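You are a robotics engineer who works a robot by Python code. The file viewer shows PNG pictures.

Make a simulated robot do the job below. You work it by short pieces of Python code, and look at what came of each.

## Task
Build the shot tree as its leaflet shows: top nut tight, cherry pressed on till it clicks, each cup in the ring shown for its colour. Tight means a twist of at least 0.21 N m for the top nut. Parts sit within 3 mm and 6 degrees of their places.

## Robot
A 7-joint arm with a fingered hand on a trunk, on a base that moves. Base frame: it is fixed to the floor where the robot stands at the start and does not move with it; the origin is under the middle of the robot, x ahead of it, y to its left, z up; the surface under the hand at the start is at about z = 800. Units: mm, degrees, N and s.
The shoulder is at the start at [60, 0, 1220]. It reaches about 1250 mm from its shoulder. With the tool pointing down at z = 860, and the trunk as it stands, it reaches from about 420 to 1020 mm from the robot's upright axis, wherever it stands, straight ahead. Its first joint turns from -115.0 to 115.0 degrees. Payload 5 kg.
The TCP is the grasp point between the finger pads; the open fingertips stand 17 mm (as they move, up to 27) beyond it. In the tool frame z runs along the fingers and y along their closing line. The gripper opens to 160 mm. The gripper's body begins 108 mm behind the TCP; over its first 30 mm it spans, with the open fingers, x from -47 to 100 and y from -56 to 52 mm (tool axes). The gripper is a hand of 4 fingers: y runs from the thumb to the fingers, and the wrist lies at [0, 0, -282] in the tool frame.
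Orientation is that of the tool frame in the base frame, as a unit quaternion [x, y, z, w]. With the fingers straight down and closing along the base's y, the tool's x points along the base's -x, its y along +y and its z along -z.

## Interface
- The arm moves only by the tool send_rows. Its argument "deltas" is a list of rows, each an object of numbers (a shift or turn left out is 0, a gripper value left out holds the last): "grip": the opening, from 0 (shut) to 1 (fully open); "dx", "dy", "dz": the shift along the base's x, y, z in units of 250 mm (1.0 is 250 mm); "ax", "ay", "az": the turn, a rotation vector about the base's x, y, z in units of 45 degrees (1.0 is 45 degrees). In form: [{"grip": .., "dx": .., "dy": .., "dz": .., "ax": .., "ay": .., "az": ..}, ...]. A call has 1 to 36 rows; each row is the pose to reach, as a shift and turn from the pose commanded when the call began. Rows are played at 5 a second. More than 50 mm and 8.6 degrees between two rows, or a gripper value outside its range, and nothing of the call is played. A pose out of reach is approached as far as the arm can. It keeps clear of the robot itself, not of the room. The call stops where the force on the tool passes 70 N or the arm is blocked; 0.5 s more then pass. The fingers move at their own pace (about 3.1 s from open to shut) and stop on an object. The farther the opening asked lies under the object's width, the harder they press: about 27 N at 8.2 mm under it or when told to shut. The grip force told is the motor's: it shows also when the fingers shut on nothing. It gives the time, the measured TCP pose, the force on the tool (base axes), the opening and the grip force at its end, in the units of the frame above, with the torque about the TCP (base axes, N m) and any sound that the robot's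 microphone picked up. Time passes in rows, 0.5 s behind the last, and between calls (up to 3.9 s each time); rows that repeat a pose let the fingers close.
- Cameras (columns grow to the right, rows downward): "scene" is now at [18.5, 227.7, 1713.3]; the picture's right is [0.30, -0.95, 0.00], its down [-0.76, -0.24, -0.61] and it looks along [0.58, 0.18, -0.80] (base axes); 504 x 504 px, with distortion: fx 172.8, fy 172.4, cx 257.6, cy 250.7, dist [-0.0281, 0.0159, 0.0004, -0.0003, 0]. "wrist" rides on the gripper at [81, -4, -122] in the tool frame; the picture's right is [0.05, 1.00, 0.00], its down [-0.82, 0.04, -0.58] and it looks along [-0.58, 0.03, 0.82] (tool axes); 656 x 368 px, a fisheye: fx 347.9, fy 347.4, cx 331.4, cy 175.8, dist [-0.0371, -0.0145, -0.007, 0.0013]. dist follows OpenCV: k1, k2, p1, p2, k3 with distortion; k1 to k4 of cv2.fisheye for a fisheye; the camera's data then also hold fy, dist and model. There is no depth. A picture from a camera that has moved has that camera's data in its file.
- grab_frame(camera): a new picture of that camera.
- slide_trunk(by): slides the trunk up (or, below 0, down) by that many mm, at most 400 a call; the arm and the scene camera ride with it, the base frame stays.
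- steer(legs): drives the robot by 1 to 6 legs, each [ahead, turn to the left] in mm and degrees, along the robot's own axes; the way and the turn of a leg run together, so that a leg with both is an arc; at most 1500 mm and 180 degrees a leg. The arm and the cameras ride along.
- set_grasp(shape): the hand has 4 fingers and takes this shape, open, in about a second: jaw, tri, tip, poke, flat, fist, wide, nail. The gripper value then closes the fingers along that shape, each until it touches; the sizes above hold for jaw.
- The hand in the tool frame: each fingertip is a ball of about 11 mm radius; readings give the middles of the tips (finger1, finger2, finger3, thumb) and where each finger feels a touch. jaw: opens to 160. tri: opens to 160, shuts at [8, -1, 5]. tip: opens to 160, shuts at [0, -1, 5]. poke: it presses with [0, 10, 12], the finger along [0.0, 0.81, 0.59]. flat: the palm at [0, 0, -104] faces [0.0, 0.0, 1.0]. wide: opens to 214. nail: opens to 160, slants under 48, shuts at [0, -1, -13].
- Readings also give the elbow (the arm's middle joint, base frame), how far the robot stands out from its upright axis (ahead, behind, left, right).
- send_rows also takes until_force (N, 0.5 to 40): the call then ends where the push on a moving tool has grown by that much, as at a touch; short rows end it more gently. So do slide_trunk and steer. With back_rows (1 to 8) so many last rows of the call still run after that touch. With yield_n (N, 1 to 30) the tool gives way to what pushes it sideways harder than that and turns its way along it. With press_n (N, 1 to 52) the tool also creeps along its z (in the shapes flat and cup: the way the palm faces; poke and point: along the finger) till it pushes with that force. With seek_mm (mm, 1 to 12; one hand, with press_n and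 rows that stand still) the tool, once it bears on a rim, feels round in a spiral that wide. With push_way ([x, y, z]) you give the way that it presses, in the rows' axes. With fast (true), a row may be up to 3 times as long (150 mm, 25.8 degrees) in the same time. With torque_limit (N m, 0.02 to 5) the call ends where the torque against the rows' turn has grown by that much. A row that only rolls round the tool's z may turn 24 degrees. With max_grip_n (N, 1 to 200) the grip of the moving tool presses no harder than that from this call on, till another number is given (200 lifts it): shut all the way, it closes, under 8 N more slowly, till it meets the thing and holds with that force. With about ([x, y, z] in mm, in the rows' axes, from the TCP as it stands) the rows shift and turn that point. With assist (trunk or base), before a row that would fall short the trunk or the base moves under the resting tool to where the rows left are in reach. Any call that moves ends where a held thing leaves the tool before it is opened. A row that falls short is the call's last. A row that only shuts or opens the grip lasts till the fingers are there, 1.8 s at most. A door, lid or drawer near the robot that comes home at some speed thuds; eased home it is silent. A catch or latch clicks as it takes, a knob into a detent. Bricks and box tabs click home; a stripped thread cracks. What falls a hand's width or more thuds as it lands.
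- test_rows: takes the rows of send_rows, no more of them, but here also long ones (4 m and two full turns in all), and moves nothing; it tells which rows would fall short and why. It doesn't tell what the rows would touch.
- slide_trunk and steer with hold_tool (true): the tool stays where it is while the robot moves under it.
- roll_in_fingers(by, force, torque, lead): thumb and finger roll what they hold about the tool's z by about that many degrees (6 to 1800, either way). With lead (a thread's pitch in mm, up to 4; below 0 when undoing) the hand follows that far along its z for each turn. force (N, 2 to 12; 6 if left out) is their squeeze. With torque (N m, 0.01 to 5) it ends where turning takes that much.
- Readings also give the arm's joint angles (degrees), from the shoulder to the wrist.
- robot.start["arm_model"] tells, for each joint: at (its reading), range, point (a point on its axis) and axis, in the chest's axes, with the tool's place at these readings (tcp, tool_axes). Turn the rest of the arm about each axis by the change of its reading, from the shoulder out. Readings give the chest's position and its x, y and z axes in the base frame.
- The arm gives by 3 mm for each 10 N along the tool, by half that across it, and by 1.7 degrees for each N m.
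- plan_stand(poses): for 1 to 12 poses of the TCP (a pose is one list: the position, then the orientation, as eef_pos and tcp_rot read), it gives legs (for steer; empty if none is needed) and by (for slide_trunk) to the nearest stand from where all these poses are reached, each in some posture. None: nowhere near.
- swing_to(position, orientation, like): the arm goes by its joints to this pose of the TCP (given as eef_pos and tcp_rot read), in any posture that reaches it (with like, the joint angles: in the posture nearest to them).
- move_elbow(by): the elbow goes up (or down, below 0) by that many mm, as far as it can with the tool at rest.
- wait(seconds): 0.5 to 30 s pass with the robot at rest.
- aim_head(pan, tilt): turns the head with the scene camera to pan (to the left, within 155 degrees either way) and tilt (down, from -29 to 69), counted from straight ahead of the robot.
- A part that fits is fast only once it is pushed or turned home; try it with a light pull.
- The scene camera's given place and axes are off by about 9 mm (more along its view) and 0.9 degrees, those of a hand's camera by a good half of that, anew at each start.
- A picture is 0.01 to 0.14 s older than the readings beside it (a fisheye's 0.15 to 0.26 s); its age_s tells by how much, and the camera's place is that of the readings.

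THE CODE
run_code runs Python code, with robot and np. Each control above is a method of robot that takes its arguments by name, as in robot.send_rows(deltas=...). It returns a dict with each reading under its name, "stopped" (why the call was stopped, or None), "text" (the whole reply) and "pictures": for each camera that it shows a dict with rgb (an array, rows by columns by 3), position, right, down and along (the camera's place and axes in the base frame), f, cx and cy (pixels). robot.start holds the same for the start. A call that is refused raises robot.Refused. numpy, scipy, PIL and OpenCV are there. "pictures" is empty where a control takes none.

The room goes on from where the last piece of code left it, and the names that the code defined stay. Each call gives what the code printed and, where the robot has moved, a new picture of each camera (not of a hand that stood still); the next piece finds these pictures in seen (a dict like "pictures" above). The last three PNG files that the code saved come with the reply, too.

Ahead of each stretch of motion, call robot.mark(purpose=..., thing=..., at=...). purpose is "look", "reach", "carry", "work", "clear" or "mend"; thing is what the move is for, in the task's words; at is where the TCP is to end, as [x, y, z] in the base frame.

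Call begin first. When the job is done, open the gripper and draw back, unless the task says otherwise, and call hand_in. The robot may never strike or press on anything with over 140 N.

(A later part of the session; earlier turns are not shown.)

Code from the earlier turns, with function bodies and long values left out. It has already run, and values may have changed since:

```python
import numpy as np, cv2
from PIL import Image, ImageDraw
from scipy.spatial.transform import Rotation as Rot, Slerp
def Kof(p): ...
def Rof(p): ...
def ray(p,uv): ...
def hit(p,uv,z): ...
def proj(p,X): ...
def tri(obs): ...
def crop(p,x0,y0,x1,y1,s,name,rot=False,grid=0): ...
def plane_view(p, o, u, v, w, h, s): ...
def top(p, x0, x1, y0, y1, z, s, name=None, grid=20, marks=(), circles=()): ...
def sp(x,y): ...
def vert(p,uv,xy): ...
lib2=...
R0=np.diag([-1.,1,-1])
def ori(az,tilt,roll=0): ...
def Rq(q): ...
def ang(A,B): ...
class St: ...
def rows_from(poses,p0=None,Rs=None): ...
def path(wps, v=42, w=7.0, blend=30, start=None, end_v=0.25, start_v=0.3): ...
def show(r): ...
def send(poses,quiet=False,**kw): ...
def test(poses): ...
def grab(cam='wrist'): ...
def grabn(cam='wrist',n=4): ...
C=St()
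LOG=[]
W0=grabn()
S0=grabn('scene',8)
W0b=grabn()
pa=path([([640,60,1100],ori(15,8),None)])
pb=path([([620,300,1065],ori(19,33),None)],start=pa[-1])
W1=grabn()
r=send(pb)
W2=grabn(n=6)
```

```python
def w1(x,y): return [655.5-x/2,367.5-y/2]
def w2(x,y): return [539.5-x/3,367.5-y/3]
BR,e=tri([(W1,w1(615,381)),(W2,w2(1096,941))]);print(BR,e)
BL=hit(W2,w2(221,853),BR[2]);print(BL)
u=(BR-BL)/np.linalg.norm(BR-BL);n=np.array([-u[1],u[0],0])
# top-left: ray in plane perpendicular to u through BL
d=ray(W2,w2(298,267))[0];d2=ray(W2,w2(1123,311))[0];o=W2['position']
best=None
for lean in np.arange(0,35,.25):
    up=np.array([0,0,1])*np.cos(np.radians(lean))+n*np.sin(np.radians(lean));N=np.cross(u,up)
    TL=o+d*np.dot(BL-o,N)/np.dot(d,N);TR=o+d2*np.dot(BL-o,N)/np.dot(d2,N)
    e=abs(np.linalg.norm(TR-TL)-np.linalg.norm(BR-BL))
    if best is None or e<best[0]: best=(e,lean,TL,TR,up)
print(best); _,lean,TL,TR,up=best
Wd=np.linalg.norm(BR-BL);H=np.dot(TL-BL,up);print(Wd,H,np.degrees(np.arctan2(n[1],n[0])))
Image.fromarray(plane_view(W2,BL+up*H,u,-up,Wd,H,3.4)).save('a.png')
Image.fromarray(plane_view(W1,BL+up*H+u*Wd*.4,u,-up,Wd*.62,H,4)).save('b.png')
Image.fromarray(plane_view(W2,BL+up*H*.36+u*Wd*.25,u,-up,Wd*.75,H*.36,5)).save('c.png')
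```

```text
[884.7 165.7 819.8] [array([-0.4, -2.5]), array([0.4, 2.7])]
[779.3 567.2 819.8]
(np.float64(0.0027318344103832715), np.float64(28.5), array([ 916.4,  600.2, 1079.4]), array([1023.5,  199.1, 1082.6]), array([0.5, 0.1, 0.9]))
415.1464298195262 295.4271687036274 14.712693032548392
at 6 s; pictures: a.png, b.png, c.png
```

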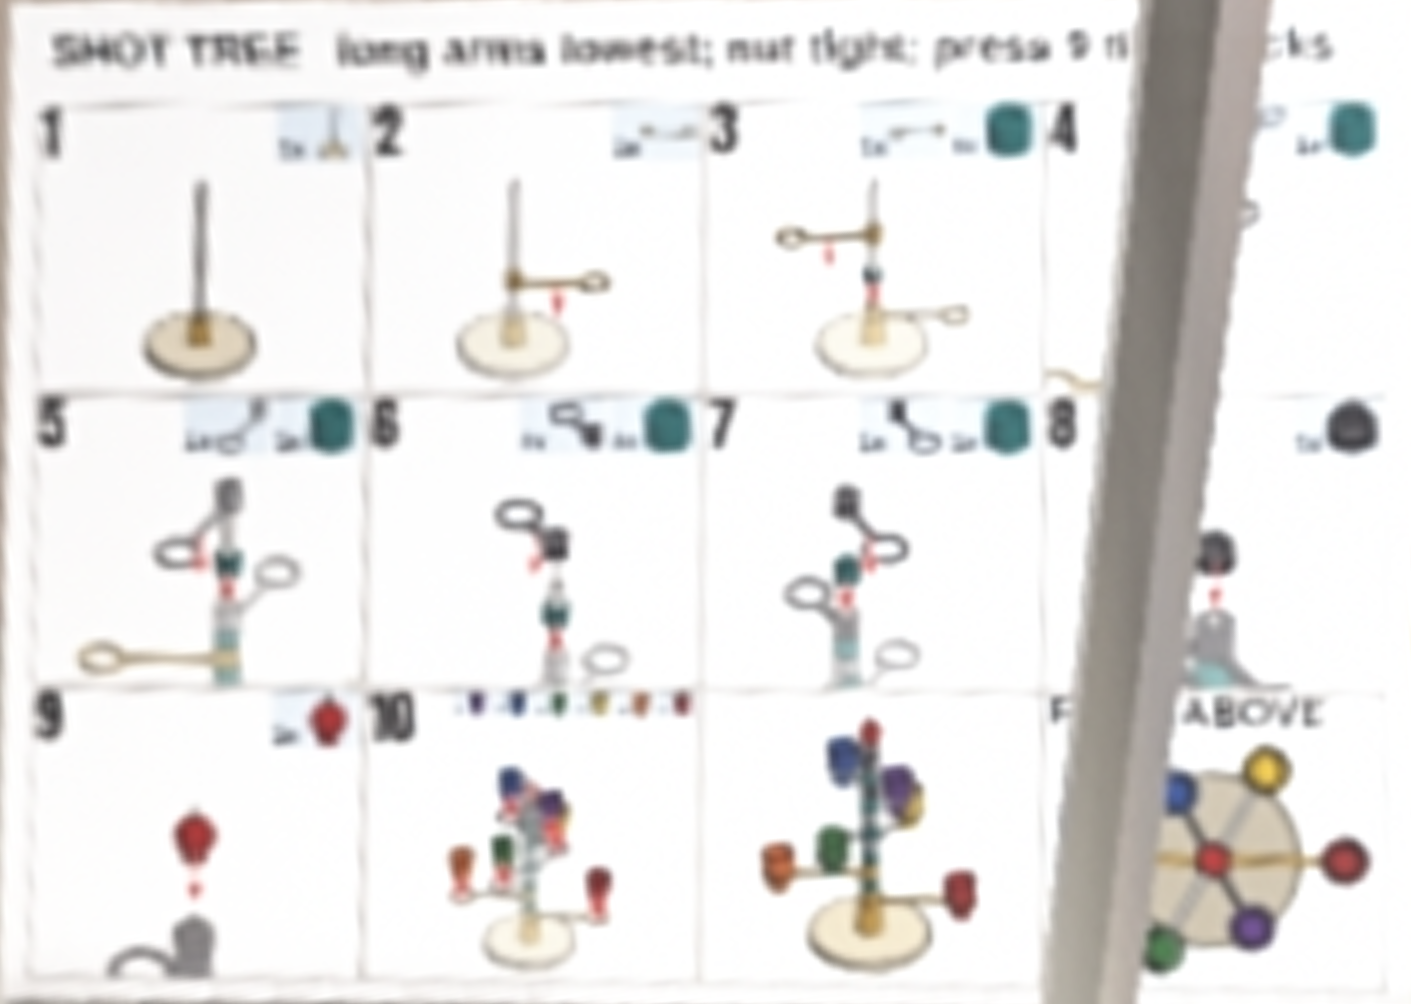

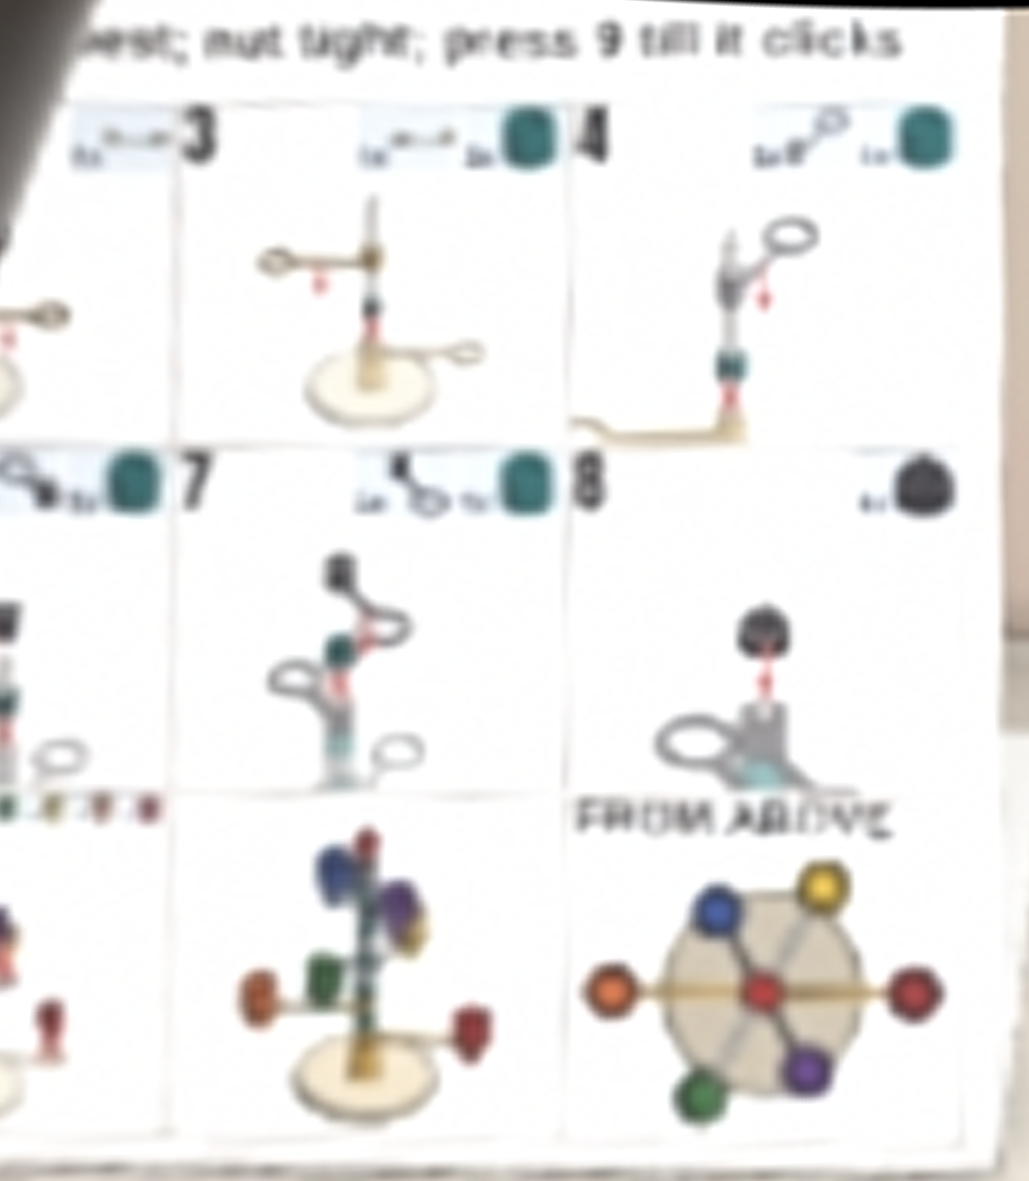

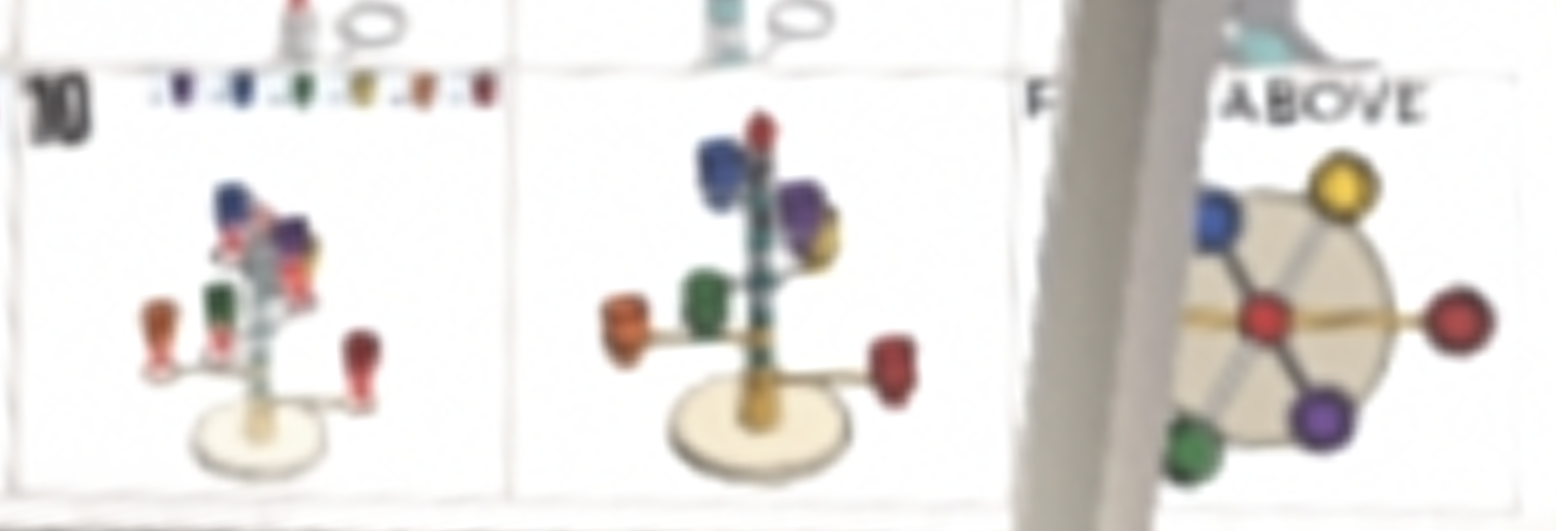

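```python
crop(W1,230,0,350,130,9,'a.png',grid=10)
crop(W1,245,130,345,290,8,'b.png',grid=10)
crop(W2,170,230,250,320,10,'c.png',grid=10)
for W in (W0b,W1,W2): print((W['position']-W['tcp'])@W['R'], np.round(W['R'].T@Rof(W),4).tolist())
```

```text
[  81.3   -2.7 -123.2] [[0.0536, -0.8161, -0.5754], [0.9986, 0.0453, 0.0288], [0.0026, -0.5761, 0.8174]]
[  81.    -2.3 -123.7] [[0.0494, -0.8152, -0.577], [0.9988, 0.0397, 0.0294], [-0.0011, -0.5778, 0.8162]]
[  80.3   -3.4 -122.7] [[0.0499, -0.8157, -0.5763], [0.9988, 0.0417, 0.0275], [0.0016, -0.5769, 0.8168]]
at 6 s; pictures: a.png, b.png, c.png
```

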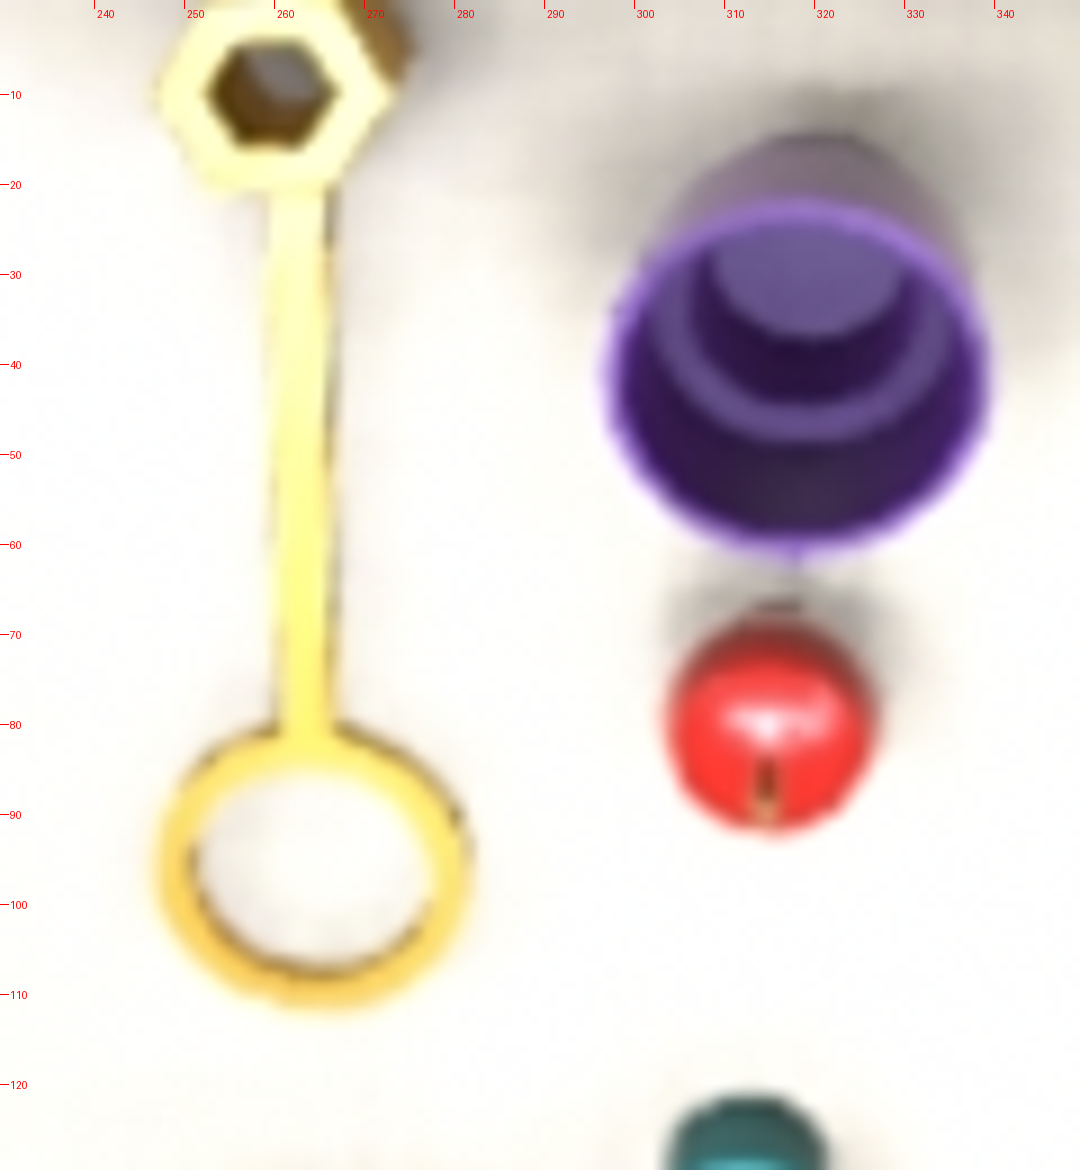

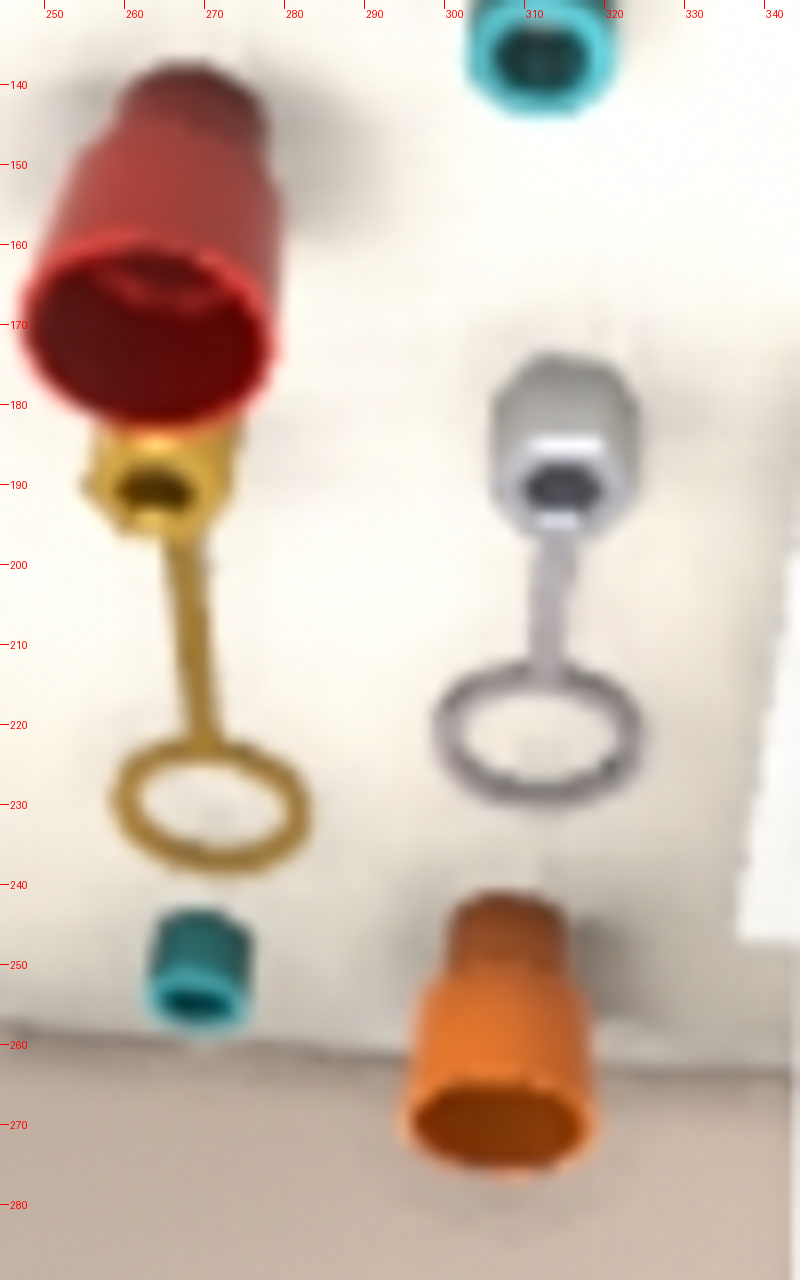

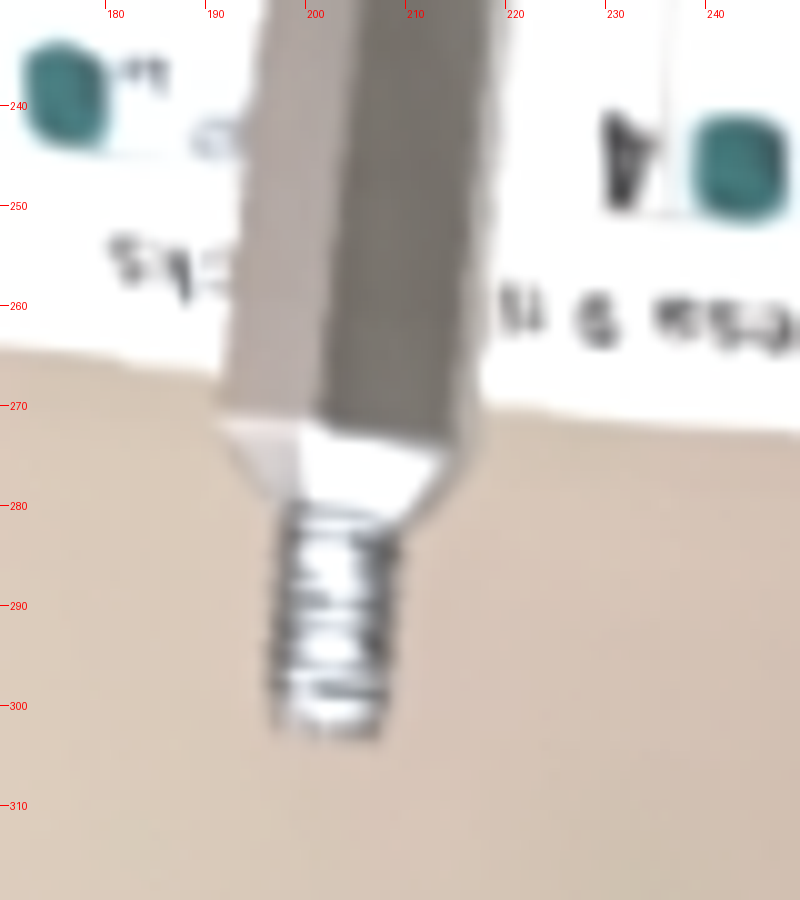

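```python
lib3=r'''
from scipy.ndimage import map_coordinates, gaussian_filter
P={};PR={}
def setp(n,v,s=None):
    P[n]=float(v); PR[n]=(float(v),s if s is not None else 50.)
class Trk(dict):
    def __init__(s,d): s.d=d; s.used=set()
    def __getitem__(s,k): s.used.add(k); return s.d[k]
VW={}
def addview(n,p,sp=.5,sr=.12):
    VW[n]=p; p['name']=n; p['Rc']=Rof(p); p['g']=p['rgb'].astype(np.float32)
    for k in 'xyz': setp(n+'.t'+k,0,sp); setp(n+'.r'+k,0,sr)
def rv(v):
    v=np.radians(np.array(v)); return cv2.Rodrigues(v)[0]
def campose(n,Q):
    p=VW[n]; m='cw' if p['model']=='fisheye' else 'cs'
    t=np.array([Q[m+'.t'+k]+Q[n+'.t'+k] for k in 'xyz']); r=[Q[m+'.r'+k]+Q[n+'.r'+k] for k in 'xyz']
    return p['position']+p['Rc']@t, p['Rc']@rv(r)
def cal(n):
    p=dict(VW[n]); o,R=campose(n,P); p['position']=o; p['right'],p['down'],p['along']=R.T; return p
def pj(n,Q,X):
    p=VW[n]; o,R=campose(n,Q); c=(X-o)@R; k=p['dist']
    if p['model']=='fisheye':
        fs=1+Q['cw.f']/100
        r=np.hypot(c[:,0],c[:,1]); th=np.arctan2(r,c[:,2]); t2=th*th
        s=fs*th*(1+t2*(k[0]+t2*(k[1]+t2*(k[2]+t2*k[3]))))/np.maximum(r,1e-9)
        return np.c_[p['f']*c[:,0]*s+p['cx'],p['fy']*c[:,1]*s+p['cy']]
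    x=c[:,0]/c[:,2];y=c[:,1]/c[:,2];r2=x*x+y*y;s=1+r2*(k[0]+r2*k[1])
    return np.c_[p['f']*(x*s+2*k[2]*x*y+k[3]*(r2+2*x*x))+p['cx'],p['fy']*(y*s+k[2]*(r2+2*y*y)+2*k[3]*x*y)+p['cy']]
_a=np.radians(np.arange(0,360,10.));CS=np.c_[np.cos(_a),np.sin(_a)]
_h=np.radians(np.arange(30,390,60.));HX=np.c_[np.cos(_h),np.sin(_h)]/np.cos(np.radians(30))
def circ(r,z,x=0): return np.c_[CS*r+[x,0],np.full(len(CS),z)]
def hexa(af,z): return np.c_[HX*af/2,np.full(6,z)]
def box(x0,x1,w,z0,z1): return np.array([[x,y,z] for x in (x0,x1) for y in (-w/2,w/2) for z in (z0,z1)])
def shape(kind,Q):
    # list of (mode, verts); mode 'h' hull, 'l' loop, 'o' only occludes, 'i' hole through (two loops)
    if kind=='sp':
        r,h=Q['sp.r'],Q['sp.h']; return [('h',np.r_[circ(r,0),circ(r,h)]),('l',circ(Q['sp.ri'],h))]
    if kind in('gold','silv','blak'):
        af,h,L,t=Q['hub.af'],Q['hub.h'],Q[kind+'.L'],Q['ring.t'];ro=Q['ring.ro']
        return [('h',np.r_[hexa(af,0),hexa(af,h)]),('l',hexa(Q['hub.ai'],h)),('h',box(af/2-1,L-ro+2,Q['rod.w'],0,t)),('h',np.r_[circ(ro,0,L),circ(ro,t,L)]),('i',np.r_[circ(Q['ring.ri'],0,L),circ(Q['ring.ri'],t,L)])]
    if kind=='cup':
        h1=Q['cup.h1'];return [('h',np.r_[circ(Q['cup.r0'],0),circ(Q['cup.r1'],h1)]),('h',np.r_[circ(Q['cup.r2'],h1),circ(Q['cup.r3'],Q['cup.h'])])]
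    if kind=='post':
        af=Q['post.af'];z0,z1,z2,z3=Q['base.h'],Q['col.z'],Q['post.z'],Q['stud.z']
        return [('h',np.r_[circ(Q['base.r'],0),circ(Q['base.r'],z0)]),('h',np.r_[circ(Q['col.r'],z0),circ(Q['col.r'],z1)]),('p',np.r_[hexa(af,z1),hexa(af,z2)]),('o',np.r_[hexa(af,z2-1),circ(Q['stud.r'],z2+5)]),('h',np.r_[circ(Q['stud.r'],z2+4),circ(Q['stud.r'],z3)])]
    return SH[kind](Q)
SH={}
OB={}
def addob(n,kind,x,y,yaw=0,z=None,views=(),sxy=20,tilt=None):
    OB[n]=dict(kind=kind,views=list(views),z=z is not None,tilt=tilt is not None)
    setp(n+'.x',x,sxy);setp(n+'.y',y,sxy);setp(n+'.a',yaw,10 if kind not in('sp','cup','cherry') else 1e-3)
    if z is not None: setp(n+'.z',z[0],z[1])
    if tilt is not None: setp(n+'.u',0,tilt);setp(n+'.v',0,tilt)
def verts(n,Q):
    o=OB[n];pcs=shape(o['kind'],Q);V=np.concatenate([v for m,v in pcs])
    R=rv([0,0,Q[n+'.a']])
    if o['tilt']: R=rv([Q[n+'.u'],Q[n+'.v'],0])@R
    return V@R.T+[Q[n+'.x'],Q[n+'.y'],Q[n+'.z'] if o['z'] else Q['tab.z']],pcs
def hullpoly(n,vn):
    V,pcs=verts(n,P);out=[];k=0
    for m,v in pcs:
        if m in 'hop':
            X=V[k:k+len(v)]
            if m=='p': X=np.concatenate([X[:6]*(1-t)+X[6:]*t for t in np.linspace(0,1,9)]); 
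            if m=='p':
                for j in range(8): out.append(cv2.convexHull(pj(vn,P,X[6*j:6*j+12]).astype(np.float32)))
            else: out.append(cv2.convexHull(pj(vn,P,X).astype(np.float32)))
        k+=len(v)
    return out
def samples(n,vn,step=1.5,occl=True):
    V,pcs=verts(n,P);uv=pj(vn,P,V);o,_=campose(vn,P);k=0;E=[];H=[]
    for pi,(m,v) in enumerate(pcs):
        idx=np.arange(k,k+len(v));k+=len(v)
        if m in 'ho':
            hh=cv2.convexHull(uv[idx].astype(np.float32),returnPoints=False).ravel();l=idx[hh];H.append((pi,uv[l].astype(np.float32)))
            if m=='h': E+=[(l[i],l[(i+1)%len(l)],pi,m) for i in range(len(l))]
        elif m=='l': E+=[(idx[i],idx[(i+1)%len(idx)],pi,m) for i in range(len(idx))]
        elif m=='i':
            h=len(idx)//2;A,B=idx[:h],idx[h:]
            for a,b in((A,B),(B,A)):
                pb=uv[b].astype(np.float32)
                E+=[(a[i],a[(i+1)%h],pi,m) for i in range(h) if cv2.pointPolygonTest(pb,tuple(map(float,(uv[a[i]]+uv[a[(i+1)%h]])/2)),False)>=0]
        elif m=='p':
            c=V[idx[:6]].mean(0);fv=[np.dot(((V[idx[i]]+V[idx[(i+1)%6]])/2-c)[:2],(o-(V[idx[i]]+V[idx[(i+1)%6]])/2)[:2])>0 for i in range(6)]
            E+=[(idx[i],idx[i+6],pi,m) for i in range(6) if fv[i] or fv[i-1]]
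            H.append((pi,cv2.convexHull(uv[idx].astype(np.float32)).reshape(-1,2)))
    S=[];acc=0
    for i,j,pi,m in E:
        L=np.linalg.norm(uv[i]-uv[j]);st=step*(3 if m=='p' or L>60 else 1)
        while acc<L: S.append((i,j,acc/max(L,1e-6),pi,m));acc+=st
        acc-=L
    if not S: return None
    I=np.array([s[0] for s in S]);J=np.array([s[1] for s in S]);T=np.array([s[2] for s in S])[:,None]
    X=V[I]*(1-T)+V[J]*T;q=pj(vn,P,X);tn=pj(vn,P,X+(V[J]-V[I])/np.linalg.norm(V[J]-V[I],axis=1)[:,None]*.05)-q
    N=np.c_[-tn[:,1],tn[:,0]];N/=np.maximum(np.linalg.norm(N,axis=1),1e-9)[:,None]
    h,w=VW[vn]['rgb'].shape[:2];ok=(q[:,0]>3)&(q[:,0]<w-4)&(q[:,1]>3)&(q[:,1]<h-4)&((X-o)@VW[vn]['Rc'][:,2]>0)
    kind=OB[n]['kind']
    for a,s in enumerate(S):
        if not ok[a]: continue
        for pi,hp in H:
            if pi==s[3]: continue
            if kind=='post' and pi==0: continue
            if s[4]=='l' : continue
            if s[4]=='i' and pi==s[3]-1: continue
            if cv2.pointPolygonTest(hp,(float(q[a,0]),float(q[a,1])),True)>-1: ok[a]=False
    if occl:
        d0=np.linalg.norm(V.mean(0)-o)
        for n2,o2 in OB.items():
            if n2==n or vn not in o2['views']: continue
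            if o2['kind']!='post' and np.linalg.norm(verts(n2,P)[0].mean(0)-o)>d0+30: continue
            for hp in hullpoly(n2,vn)[(1 if o2['kind']=='post' else 0):]:
                lo=hp.min((0,1))-2;hi=hp.max((0,1))+2
                for a in np.where(ok&(q>lo).all(1)&(q<hi).all(1))[0]:
                    if cv2.pointPolygonTest(hp,(float(q[a,0]),float(q[a,1])),True)>-1.5: ok[a]=False
    m=VW[vn].get('mask')
    if m is not None:
        qi=np.clip(np.round(q).astype(int),0,[w-1,h-1]);ok&=~m[qi[:,1],qi[:,0]]
    return I[ok],J[ok],T[ok],q[ok],N[ok]
def edges(vn,q,N,rng):
    g=VW[vn]['g'];ts=np.arange(-rng-1,rng+1.01,.25);pts=q[:,None,:]+ts[None,:,None]*N[:,None,:]
    pr=cv2.remap(g,pts[...,0].astype(np.float32),pts[...,1].astype(np.float32),cv2.INTER_CUBIC)
    d=np.linalg.norm(pr[:,4:]-pr[:,:-4],axis=2);tt=ts[2:-2]
    pk=np.zeros_like(d,bool);pk[:,1:-1]=(d[:,1:-1]>=d[:,2:])&(d[:,1:-1]>d[:,:-2])
    sc=np.where(pk,np.minimum(d,70)*np.exp(-.5*(tt/(rng*.7))**2),0);b=np.clip(sc.argmax(1),1,len(tt)-2);r=np.arange(len(q))
    y0,y1,y2=d[r,b-1],d[r,b],d[r,b+1];off=tt[b]+.25*np.clip(.5*(y0-y2)/np.minimum(y0-2*y1+y2,-1e-6),-1,1)
    w=np.clip((y1-8)/35,0,1)*(sc.max(1)>0)
    return q+off[:,None]*N,w
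BLK={};PTS=[]
def fit(obs=None,free=None,rngs=(4,3,2,1.5),views=None,sig=.7,verbose=True,keep=False):
    obs=list(OB) if obs is None else obs
    for rng in rngs:
        blocks=[]
        for n in obs:
            for vn in OB[n]['views']:
                if views is not None and vn not in views:
                    if (n,vn) in BLK: blocks.append(BLK[n,vn])
                    continue
                s=samples(n,vn)
                if s is None or len(s[0])<4: BLK.pop((n,vn),None); continue
                I,J,T,q,N=s;e,w=edges(vn,q,N,rng)
                w=w*min(1,np.sqrt(40/len(w)))*(.5 if VW[vn]['model']!='fisheye' else 1)
                def f(Q,n=n,vn=vn,I=I,J=J,T=T,N=N,e=e):
                    V=verts(n,Q)[0];return ((pj(vn,Q,V[I]*(1-T)+V[J]*T)-e)*N).sum(1)
                BLK[n,vn]=(f,w,(n,vn));blocks.append(BLK[n,vn])
        blocks+=PTS
        for it in range(3):
            names={};JJ=[]
            for f,w,tag in blocks:
                t=Trk(P);r=f(t);us=[k for k in t.used if (free is None or free(k)) and PR[k][1]>2e-3]
                if not us: continue
                Jb=np.zeros((len(r),len(us)))
                for a,k in enumerate(us):
                    v=P[k];P[k]=v+.01;Jb[:,a]=(f(P)-r)/.01;P[k]=v;names.setdefault(k,len(names))
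                ww=w/sig/np.sqrt(1+(r/(.3*rng+.1))**2)
                JJ.append((np.array([names[k] for k in us]),Jb*ww[:,None],r*ww))
            A=np.zeros((len(names),)*2);b=np.zeros(len(names))
            for ix,Jb,r in JJ: A[np.ix_(ix,ix)]+=Jb.T@Jb;b[ix]+=Jb.T@r
            for k,a in names.items(): A[a,a]+=1/PR[k][1]**2;b[a]+=(P[k]-PR[k][0])/PR[k][1]**2
            dx=np.linalg.solve(A,-b)
            for k,a in names.items(): P[k]+=dx[a]
    sd=np.sqrt(np.diag(np.linalg.inv(A)));SD.update({k:sd[a] for k,a in names.items()})
    if verbose:
        print(' '.join('%s/%s %.2f'%(t[0],t[1],np.sqrt(np.sum((w*f(P))**2)/max(np.sum(w*w),1e-9))) for f,w,t in blocks if views is None or t[1] in views))
SD={}
def pp(*pre):
    for p_ in pre: print(' '.join('%s=%.2f(%.2f)'%(k,P[k],SD.get(k,0)) for k in P if k.startswith(p_+'.') and PR[k][1]>2e-3))
def overlay(vn,name,box=None,s=2,obs=None):
    im=VW[vn]['rgb'];h,w=im.shape[:2];x0,y0,x1,y1=box or (0,0,w,h)
    x0=max(0,int(x0));y0=max(0,int(y0));x1=min(w,int(x1));y1=min(h,int(y1))
    I=crop(im,x0,y0,x1,y1,s,name,grid=20 if s>3 else 50);d=ImageDraw.Draw(I)
    for n,o in OB.items():
        if (obs is None and vn in o['views']) or (obs is not None and n in obs):
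            S=samples(n,vn,step=1.5 if s<4 else 1)
            if S is None: continue
            for q in S[3]:
                a,b=(q[0]-x0+.5)*s,(q[1]-y0+.5)*s;d.rectangle([a-.5,b-.5,a+.5,b+.5],fill=(255,0,255))
    I.save(name);return I
def fmask(p,th=105):
    g=p['rgb'].astype(float);m=((g.max(2)<th)&(g.max(2)-g.min(2)<25)).astype(np.uint8)
    m=cv2.morphologyEx(m,cv2.MORPH_CLOSE,np.ones((5,5),np.uint8));m=cv2.morphologyEx(m,cv2.MORPH_OPEN,np.ones((5,5),np.uint8))
    n,l=cv2.connectedComponents(m);keep=np.isin(l,[k for k in np.unique(l[-3:]) if k>0]).astype(np.uint8)
    cs,_=cv2.findContours(keep,cv2.RETR_EXTERNAL,cv2.CHAIN_APPROX_SIMPLE);cv2.drawContours(keep,cs,-1,1,-1)
    return cv2.dilate(keep,np.ones((7,7),np.uint8))>0
'''
open('lib3.py','w').write(lib3); exec(lib3)
for k in 'xyz': setp('cw.t'+k,0,3.5);setp('cw.r'+k,0,.4);setp('cs.t'+k,0,7);setp('cs.r'+k,0,.7)
setp('cw.f',0,.3)
for k,v,s in [('tab.z',800,5),('sp.r',11.5,2),('sp.h',22,4),('sp.ri',8,2),('hub.af',26,3),('hub.h',24,4),('hub.ai',14,2),('gold.L',128,10),('silv.L',100,10),('blak.L',74,10),('ring.t',4,2),('ring.ro',24,2),('ring.ri',18,2),('rod.w',8,2),
 ('cup.r0',14,3),('cup.r1',15,3),('cup.r2',20,3),('cup.r3',23,3),('cup.h1',20,5),('cup.h',58,8),('post.af',13,2),('base.h',10,4),('col.z',42,8),('post.z',288,10),('stud.z',305,10),('stud.r',3.3,1),('base.r',86,4),('col.r',16,3)]: setp(k,v,s)
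for n,p in (('W0',W0b),('W1',W1),('W2',W2)): addview(n,p); p['mask']=fmask(p,120)
c0,c1,c2=[cal(n) for n in ('W0','W1','W2')]
def w0(x,y): return [x/2-.5,y/2-.5]
for n,o in dict(gAring=[(c0,w0(923,318)),(c1,w1(782,541))],gAhub=[(c0,w0(934,180)),(c1,w1(792,716))],gBring=[(c0,w0(906,544)),(c1,w1(769,274)),(c2,[133,107])],sAring=[(c1,w1(687,290)),(c0,[488.5,255])],
  orange=[(c0,[487,295]),(c1,w1(697,195))],red=[(c0,w0(943,443)),(c1,w1(784,390))],purple=[(c1,w1(675,652)),(c0,[520,110.5])],sp2=[(c1,w1(687,461)),(c2,[119,24])],sp3=[(c1,w1(772,225)),(c2,[138,130])],
  sBring=[(c1,w1(232,424)),(c2,[421,39])],sBhub=[(c1,w1(151,393)),(c2,w2(150,898))],bAhub=[(c1,w1(170,459)),(c2,w2(225,1040))]).items(): print(n,*tri(o))
print(vert(c2,[202,302.5],[713,268]),hit(c1,w1(395,533),810))
```

```text
gAring [792.4  15.7 810.9] [array([-0.,  1.]), array([ 0.3, -1.1])]
gAhub [667.5 -14.9 835. ] [array([-0. ,  0.1]), array([ 0. , -0.1])]
gBring [1061.6   78.4  817.1] [array([0.1, 0.1]), array([-0.5, -1.8]), array([0.4, 1.6])]
sAring [1012.6  145.4  819.4] [array([ 0.1, -0.9]), array([0.1, 0.7])]
orange [1093.2  160.2  867.4] [array([0.2, 1.5]), array([ 0.1, -1.7])]
red [873.7  39.7 867.6] [array([0. , 1.1]), array([ 0.2, -1.3])]
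purple [674.4  56.8 869.1] [array([ 0.1, -0.4]), array([-0. ,  0.4])]
sp2 [819.   90.3 834.2] [array([-0.3, -2.2]), array([0.3, 2.1])]
sp3 [1114.9   87.8  836.9] [array([-0.4, -1.7]), array([0.3, 1.7])]
sBring [741.  462.2 815.3] [array([-0.2, -0.8]), array([0.1, 1.1])]
sBhub [726.2 564.5 831.7] [array([-0.3, -1.2]), array([0.3, 1.7])]
bAhub [677.2 479.3 831.9] [array([-0.3, -1.9]), array([0.2, 2.6])]
[ 713.1  258.1 1126.3] [712.8 268.  810. ]
at 6 s; pictures: none, as the robot has not moved
```

```python
pts=dict(gAring=([792,16,804],'ring.t',.5,[('W0',w0(923,318)),('W1',w1(782,541))]),gAhub=([667,-15,828],'hub.h',1,[('W0',w0(934,180)),('W1',w1(792,716))]),
 gBring=([1062,78,804],'ring.t',.5,[('W0',w0(906,544)),('W1',w1(769,274)),('W2',[133,107])]),sAring=([1012,145,804],'ring.t',.5,[('W1',w1(687,290)),('W0',[488.5,255])]),
 orange=([1093,160,860],'cup.h',1,[('W0',[487,295]),('W1',w1(697,195))]),red=([874,40,860],'cup.h',1,[('W0',w0(943,443)),('W1',w1(784,390))]),purple=([674,57,860],'cup.h',1,[('W1',w1(675,652)),('W0',[520,110.5])]),
 sp2=([819,90,825],'sp.h',1,[('W1',w1(687,461)),('W2',[119,24])]),sp3=([1115,88,825],'sp.h',1,[('W1',w1(772,225)),('W2',[138,130])]),
 sBring=([741,462,804],'ring.t',.5,[('W1',w1(232,424)),('W2',[421,39])]),sBhub=([726,564,825],'hub.h',1,[('W1',w1(151,393)),('W2',w2(150,898))]),bAhub=([677,479,825],'hub.h',1,[('W1',w1(170,459)),('W2',w2(225,1040))]))
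PTS.clear()
for n,(X,hk,fr,ob) in pts.items():
    setp('p_'+n+'.x',X[0],30);setp('p_'+n+'.y',X[1],30)
    for vn,uv in ob:
        PTS.append((lambda Q,n=n,hk=hk,fr=fr,vn=vn,uv=uv: pj(vn,Q,np.array([[Q['p_'+n+'.x'],Q['p_'+n+'.y'],Q['tab.z']+fr*Q[hk]]]))[0]-uv,np.ones(2),(n,vn)))
fit([],rngs=(8,5,3))
pp('cw','tab','W0','W1','W2','cup','hub','sp')
for n in pts: print(n,round(P['p_'+n+'.x'],1),round(P['p_'+n+'.y'],1))
c0,c1,c2=[cal(n) for n in ('W0','W1','W2')]
print(hit(c1,w1(395,533),P['tab.z']+10),vert(c2,[202,302.5],hit(c1,w1(395,533),P['tab.z']+10)[:2]))
crop(W0b,430,10,656,150,6,'a.png',grid=10)
crop(W1,500,0,656,200,6,'b.png',grid=10)
crop(W2,390,0,600,100,6,'c.png',grid=10)
```

```text
gAring/W0 0.47 gAring/W1 0.30 gAhub/W0 0.37 gAhub/W1 0.28 gBring/W0 0.08 gBring/W1 0.10 gBring/W2 0.14 sAring/W1 0.31 sAring/W0 0.54 orange/W0 0.71 orange/W1 0.34 red/W0 0.39 red/W1 0.24 purple/W1 0.20 purple/W0 0.36 sp2/W1 0.07 sp2/W2 0.09 sp3/W1 0.09 sp3/W2 0.08 sBring/W1 0.59 sBring/W2 0.47 sBhub/W1 0.14 sBhub/W2 0.12 bAhub/W1 0.62 bAhub/W2 0.36
cw.tx=-0.33(3.06) cw.rx=0.16(0.27) cw.ty=-2.76(2.85) cw.ry=0.22(0.23) cw.tz=5.10(2.52) cw.rz=0.08(0.21) cw.f=0.17(0.27)
tab.z=805.77(3.17)
W0.tx=-0.03(0.49) W0.rx=-0.09(0.11) W0.ty=0.07(0.49) W0.ry=0.01(0.11) W0.tz=-0.06(0.49) W0.rz=0.01(0.11)
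W1.tx=-0.04(0.48) W1.rx=0.16(0.09) W1.ty=-0.27(0.47) W1.ry=-0.03(0.09) W1.tz=0.09(0.48) W1.rz=-0.00(0.10)
W2.tx=0.07(0.49) W2.rx=-0.06(0.11) W2.ty=0.14(0.49) W2.ry=0.04(0.11) W2.tz=0.07(0.49) W2.rz=-0.00(0.11)
cup.r0=14.00(0.00) cup.r1=15.00(0.00) cup.r2=20.00(0.00) cup.r3=23.00(0.00) cup.h1=20.00(0.00) cup.h=57.00(2.35)
hub.af=26.00(0.00) hub.h=23.48(2.22) hub.ai=14.00(0.00)
sp.r=11.50(0.00) sp.h=21.34(2.23) sp.ri=8.00(0.00)
gAring 790.0 16.5
gAhub 667.1 -13.7
gBring 1064.9 81.5
sAring 1016.4 148.5
orange 1089.3 160.4
red 871.8 40.5
purple 674.4 57.8
sp2 820.9 92.6
sp3 1118.9 90.7
sBring 742.9 465.0
sBhub 724.7 562.2
bAhub 676.2 477.8
[706.3 261.5 815.8] [ 706.3  259.8 1121.2]
at 6 s; pictures: a.png, b.png, c.png
```

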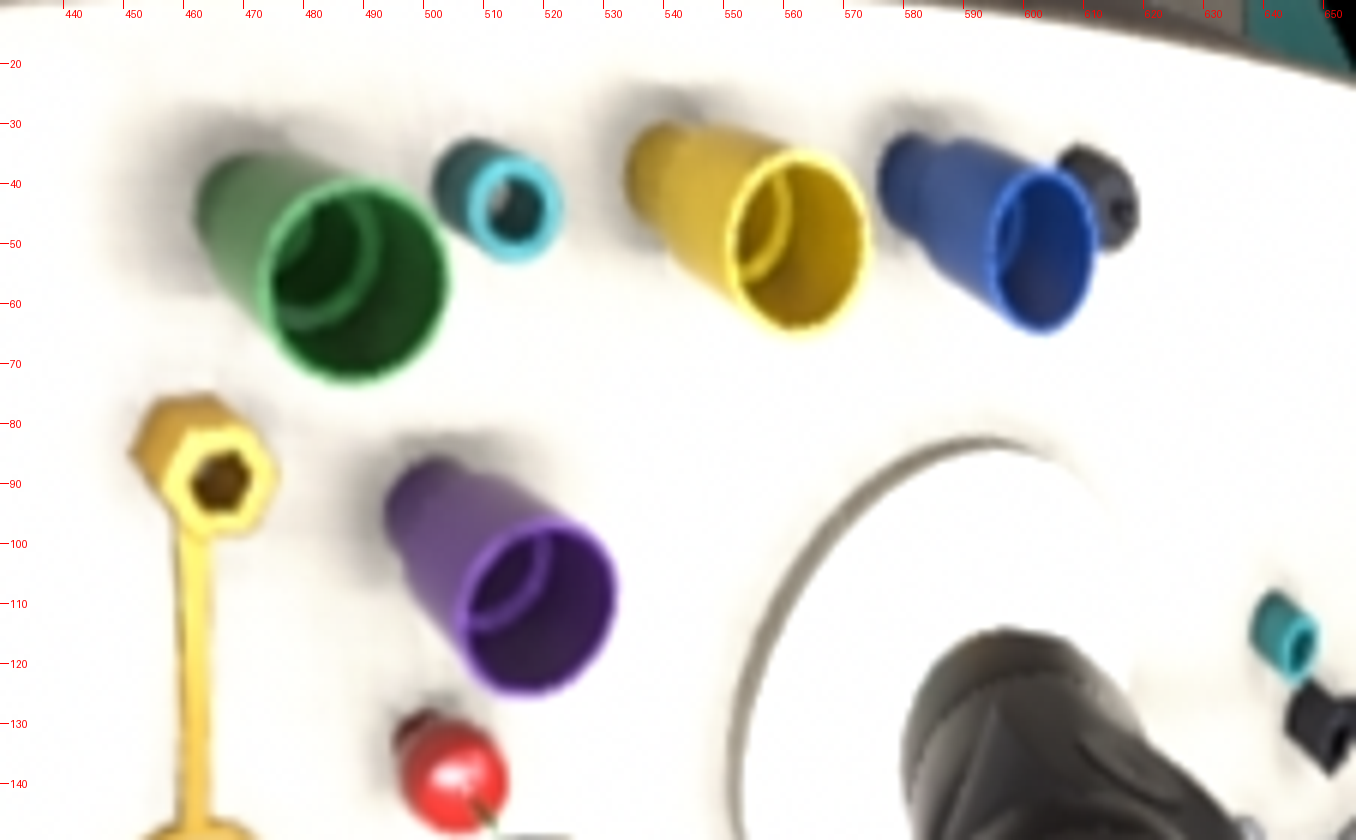

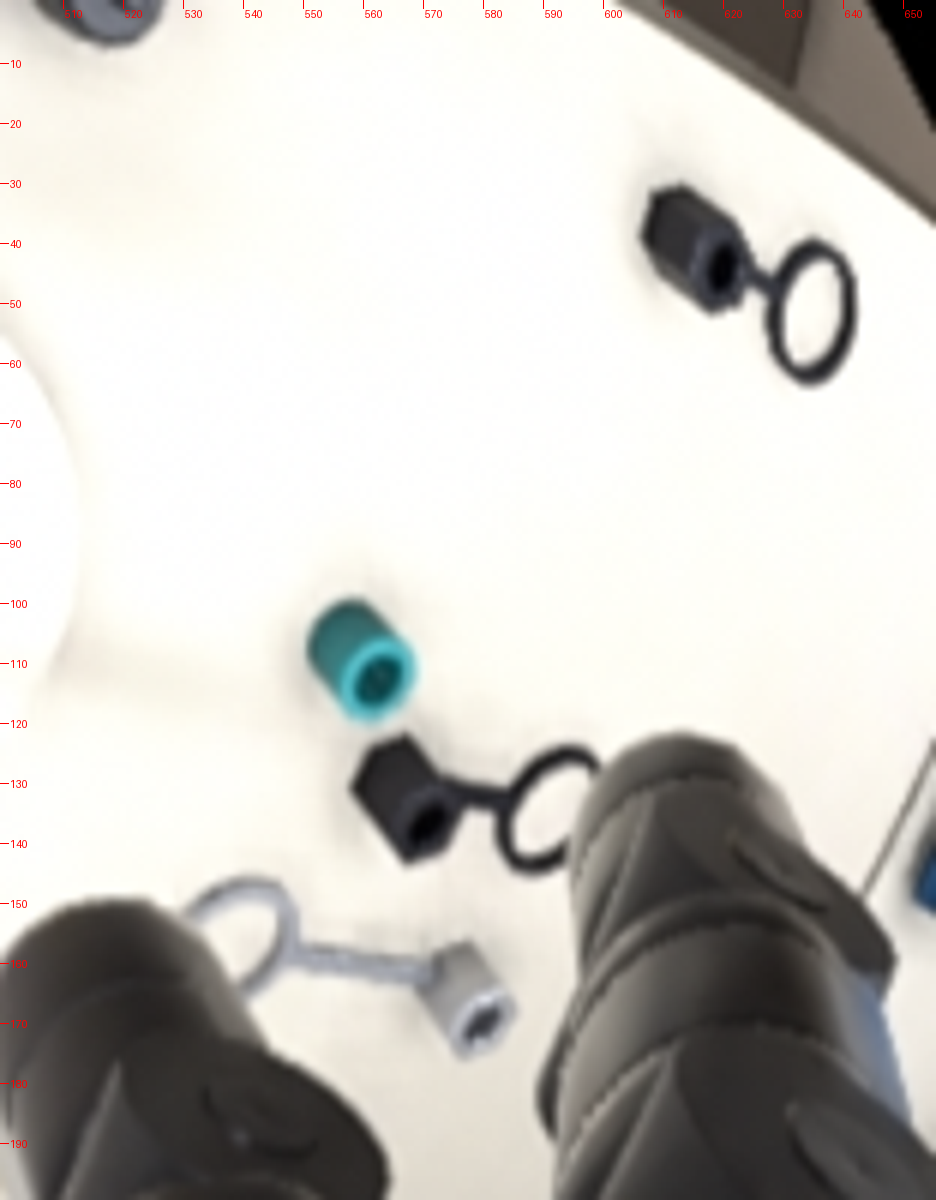

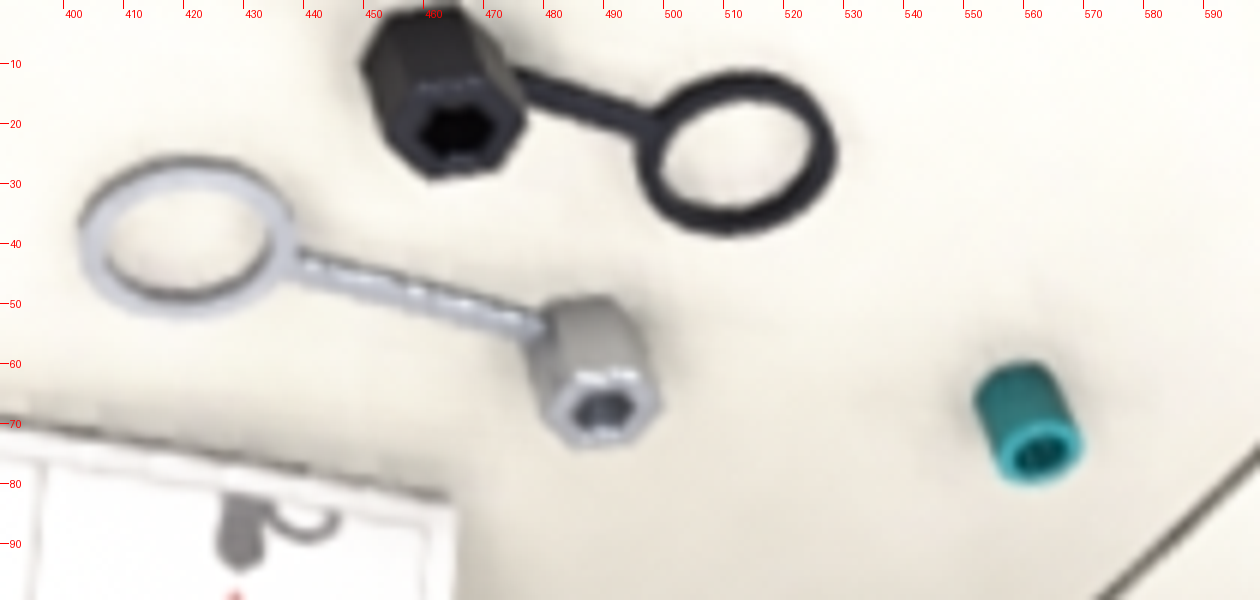

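```python
tz=P['tab.z']
setp('tab.z',800,4);P['tab.z']=tz
def xy(n): return P['p_'+n+'.x'],P['p_'+n+'.y']
def yw(a,b): return np.degrees(np.arctan2(b[1]-a[1],b[0]-a[0]))
addob('gA','gold',*xy('gAhub'),yw(xy('gAhub'),xy('gAring')),views=['W0','W1'])
h=hit(c1,[264,190.5],tz+24);addob('gB','gold',*h[:2],yw(h,xy('gBring')),views=['W0','W1','W2'])
h=hit(c1,[314.7,190.5],tz+24);addob('sA','silv',*h[:2],yw(h,xy('sAring')),views=['W0','W1','W2'])
addob('sB','silv',*xy('sBhub'),yw(xy('sBhub'),xy('sBring')),views=['W1','W2'])
addob('bA','blak',*xy('bAhub'),yw(xy('bAhub'),hit(c2,[512,25],tz+2)),views=['W1','W2'])
h=hit(c1,[619.5,44],tz+24);addob('bB','blak',*h[:2],yw(h,hit(c1,[635,51],tz+2)),views=['W1'])
addob('sp1','sp',*hit(c0,[515.5,44.5],tz+22)[:2],views=['W0'])
addob('sp2','sp',*xy('sp2'),views=['W1','W2']);addob('sp3','sp',*xy('sp3'),views=['W0','W1','W2'])
addob('sp4','sp',*hit(c1,[562.5,112.5],tz+22)[:2],views=['W0','W1']);addob('sp5','sp',*hit(c2,[562.7,75],tz+22)[:2],views=['W2'])
addob('green','cup',*hit(c0,[488.5,56.5],tz+57)[:2],views=['W0']);addob('yellow','cup',*hit(c0,[563,50],tz+57)[:2],views=['W0']);addob('blue','cup',*hit(c0,[603.5,51],tz+57)[:2],views=['W0'])
addob('purple','cup',*xy('purple'),views=['W0','W1']);addob('red','cup',*xy('red'),views=['W0','W1','W2']);addob('orange','cup',*xy('orange'),views=['W0','W1'])
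P['stud.z']=315;P['post.z']=297
addob('post','post',706.3,260.5,15,views=['W1','W2'])
fit(rngs=(4,3),verbose=False)
PTS.clear()
fit(rngs=(3,2,1.5))
pp('cw','tab','W0','W1','W2','cup','hub','sp','ring','rod','gold','silv','blak','post','base','col','stud')
for n in OB: pp(n)
overlay('W0','a.png',(420,0,656,310),4);overlay('W1','b.png',(230,0,656,290),3);overlay('W2','c.png',(50,0,600,310),3)
```

```text
gA/W0 0.34 gA/W1 0.38 gB/W0 0.28 gB/W1 0.33 gB/W2 0.24 sA/W0 0.22 sA/W1 0.32 sA/W2 0.24 sB/W1 0.30 sB/W2 0.28 bA/W1 0.29 bA/W2 0.21 bB/W1 0.22 sp1/W0 0.28 sp2/W1 0.32 sp2/W2 0.19 sp3/W0 0.53 sp3/W1 0.74 sp3/W2 0.51 sp4/W0 0.52 sp4/W1 0.26 sp5/W2 0.26 green/W0 0.41 yellow/W0 0.47 blue/W0 0.25 purple/W0 0.22 purple/W1 0.49 red/W0 0.32 red/W1 0.27 red/W2 0.26 orange/W0 0.38 orange/W1 0.38 post/W1 0.54 post/W2 0.45
cw.tx=-2.03(2.44) cw.rx=0.57(0.11) cw.ty=-2.11(1.92) cw.ry=0.45(0.15) cw.tz=8.88(1.81) cw.rz=0.30(0.13) cw.f=0.07(0.17)
tab.z=802.07(2.19)
W0.tx=-0.10(0.48) W0.rx=0.01(0.08) W0.ty=0.02(0.47) W0.ry=-0.02(0.10) W0.tz=-0.01(0.47) W0.rz=0.01(0.08)
W1.tx=0.14(0.44) W1.rx=0.02(0.08) W1.ty=-0.40(0.44) W1.ry=-0.02(0.08) W1.tz=0.06(0.41) W1.rz=-0.05(0.08)
W2.tx=-0.08(0.48) W2.rx=0.03(0.09) W2.ty=0.34(0.48) W2.ry=0.08(0.10) W2.tz=0.13(0.47) W2.rz=0.06(0.08)
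cup.r0=14.69(0.21) cup.r1=14.61(1.20) cup.r2=20.12(0.22) cup.r3=21.22(0.16) cup.h1=24.84(0.94) cup.h=57.40(0.41)
hub.af=25.70(0.29) hub.h=23.36(0.35) hub.ai=13.74(0.38)
sp.r=12.59(0.12) sp.h=19.52(0.30) sp.ri=7.93(0.16)
ring.t=4.02(0.38) ring.ro=23.43(0.20) ring.ri=17.88(0.22)
rod.w=7.64(0.36)
gold.L=125.35(0.55)
silv.L=100.42(0.57)
blak.L=75.02(0.61)
post.af=14.69(0.27) post.z=288.12(10.00) post.x=704.64(1.87) post.y=259.69(2.66) post.a=28.21(1.78)
base.h=12.13(1.83) base.r=84.95(0.56)
col.z=45.39(4.13) col.r=16.19(0.69)
stud.z=315.46(1.11) stud.r=3.50(0.27)
gA.x=667.90(1.75) gA.y=-12.86(2.72) gA.a=13.87(0.25)
gB.x=943.03(2.20) gB.y=50.50(3.18) gB.a=14.84(0.27)
sA.x=916.76(2.13) sA.y=125.72(3.08) sA.a=12.71(0.31)
sB.x=725.31(2.39) sB.y=565.43(2.99) sB.a=-77.88(0.37)
bA.x=677.15(2.16) bA.y=481.64(2.80) bA.a=103.92(0.41)
bB.x=491.03(2.08) bB.y=466.09(2.67) bB.a=103.85(0.57)
sp1.x=592.08(1.72) sp1.y=50.91(2.58)
sp2.x=822.74(1.93) sp2.y=93.91(2.91)
sp3.x=1121.02(2.67) sp3.y=90.87(3.54)
sp4.x=649.44(2.07) sp4.y=434.90(2.72)
sp5.x=670.38(2.54) sp5.y=680.58(3.27)
green.x=609.27(1.71) green.y=-6.75(2.62)
yellow.x=576.58(1.72) yellow.y=106.74(2.56)
blue.x=556.77(1.76) blue.y=192.59(2.57)
purple.x=675.46(1.74) purple.y=58.81(2.67)
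red.x=871.34(1.98) red.y=40.35(3.03)
orange.x=1089.43(2.67) orange.y=161.23(3.46)
post.af=14.69(0.27) post.z=288.12(10.00) post.x=704.64(1.87) post.y=259.69(2.66) post.a=28.21(1.78)
at 6 s; pictures: a.png, b.png, c.png
```

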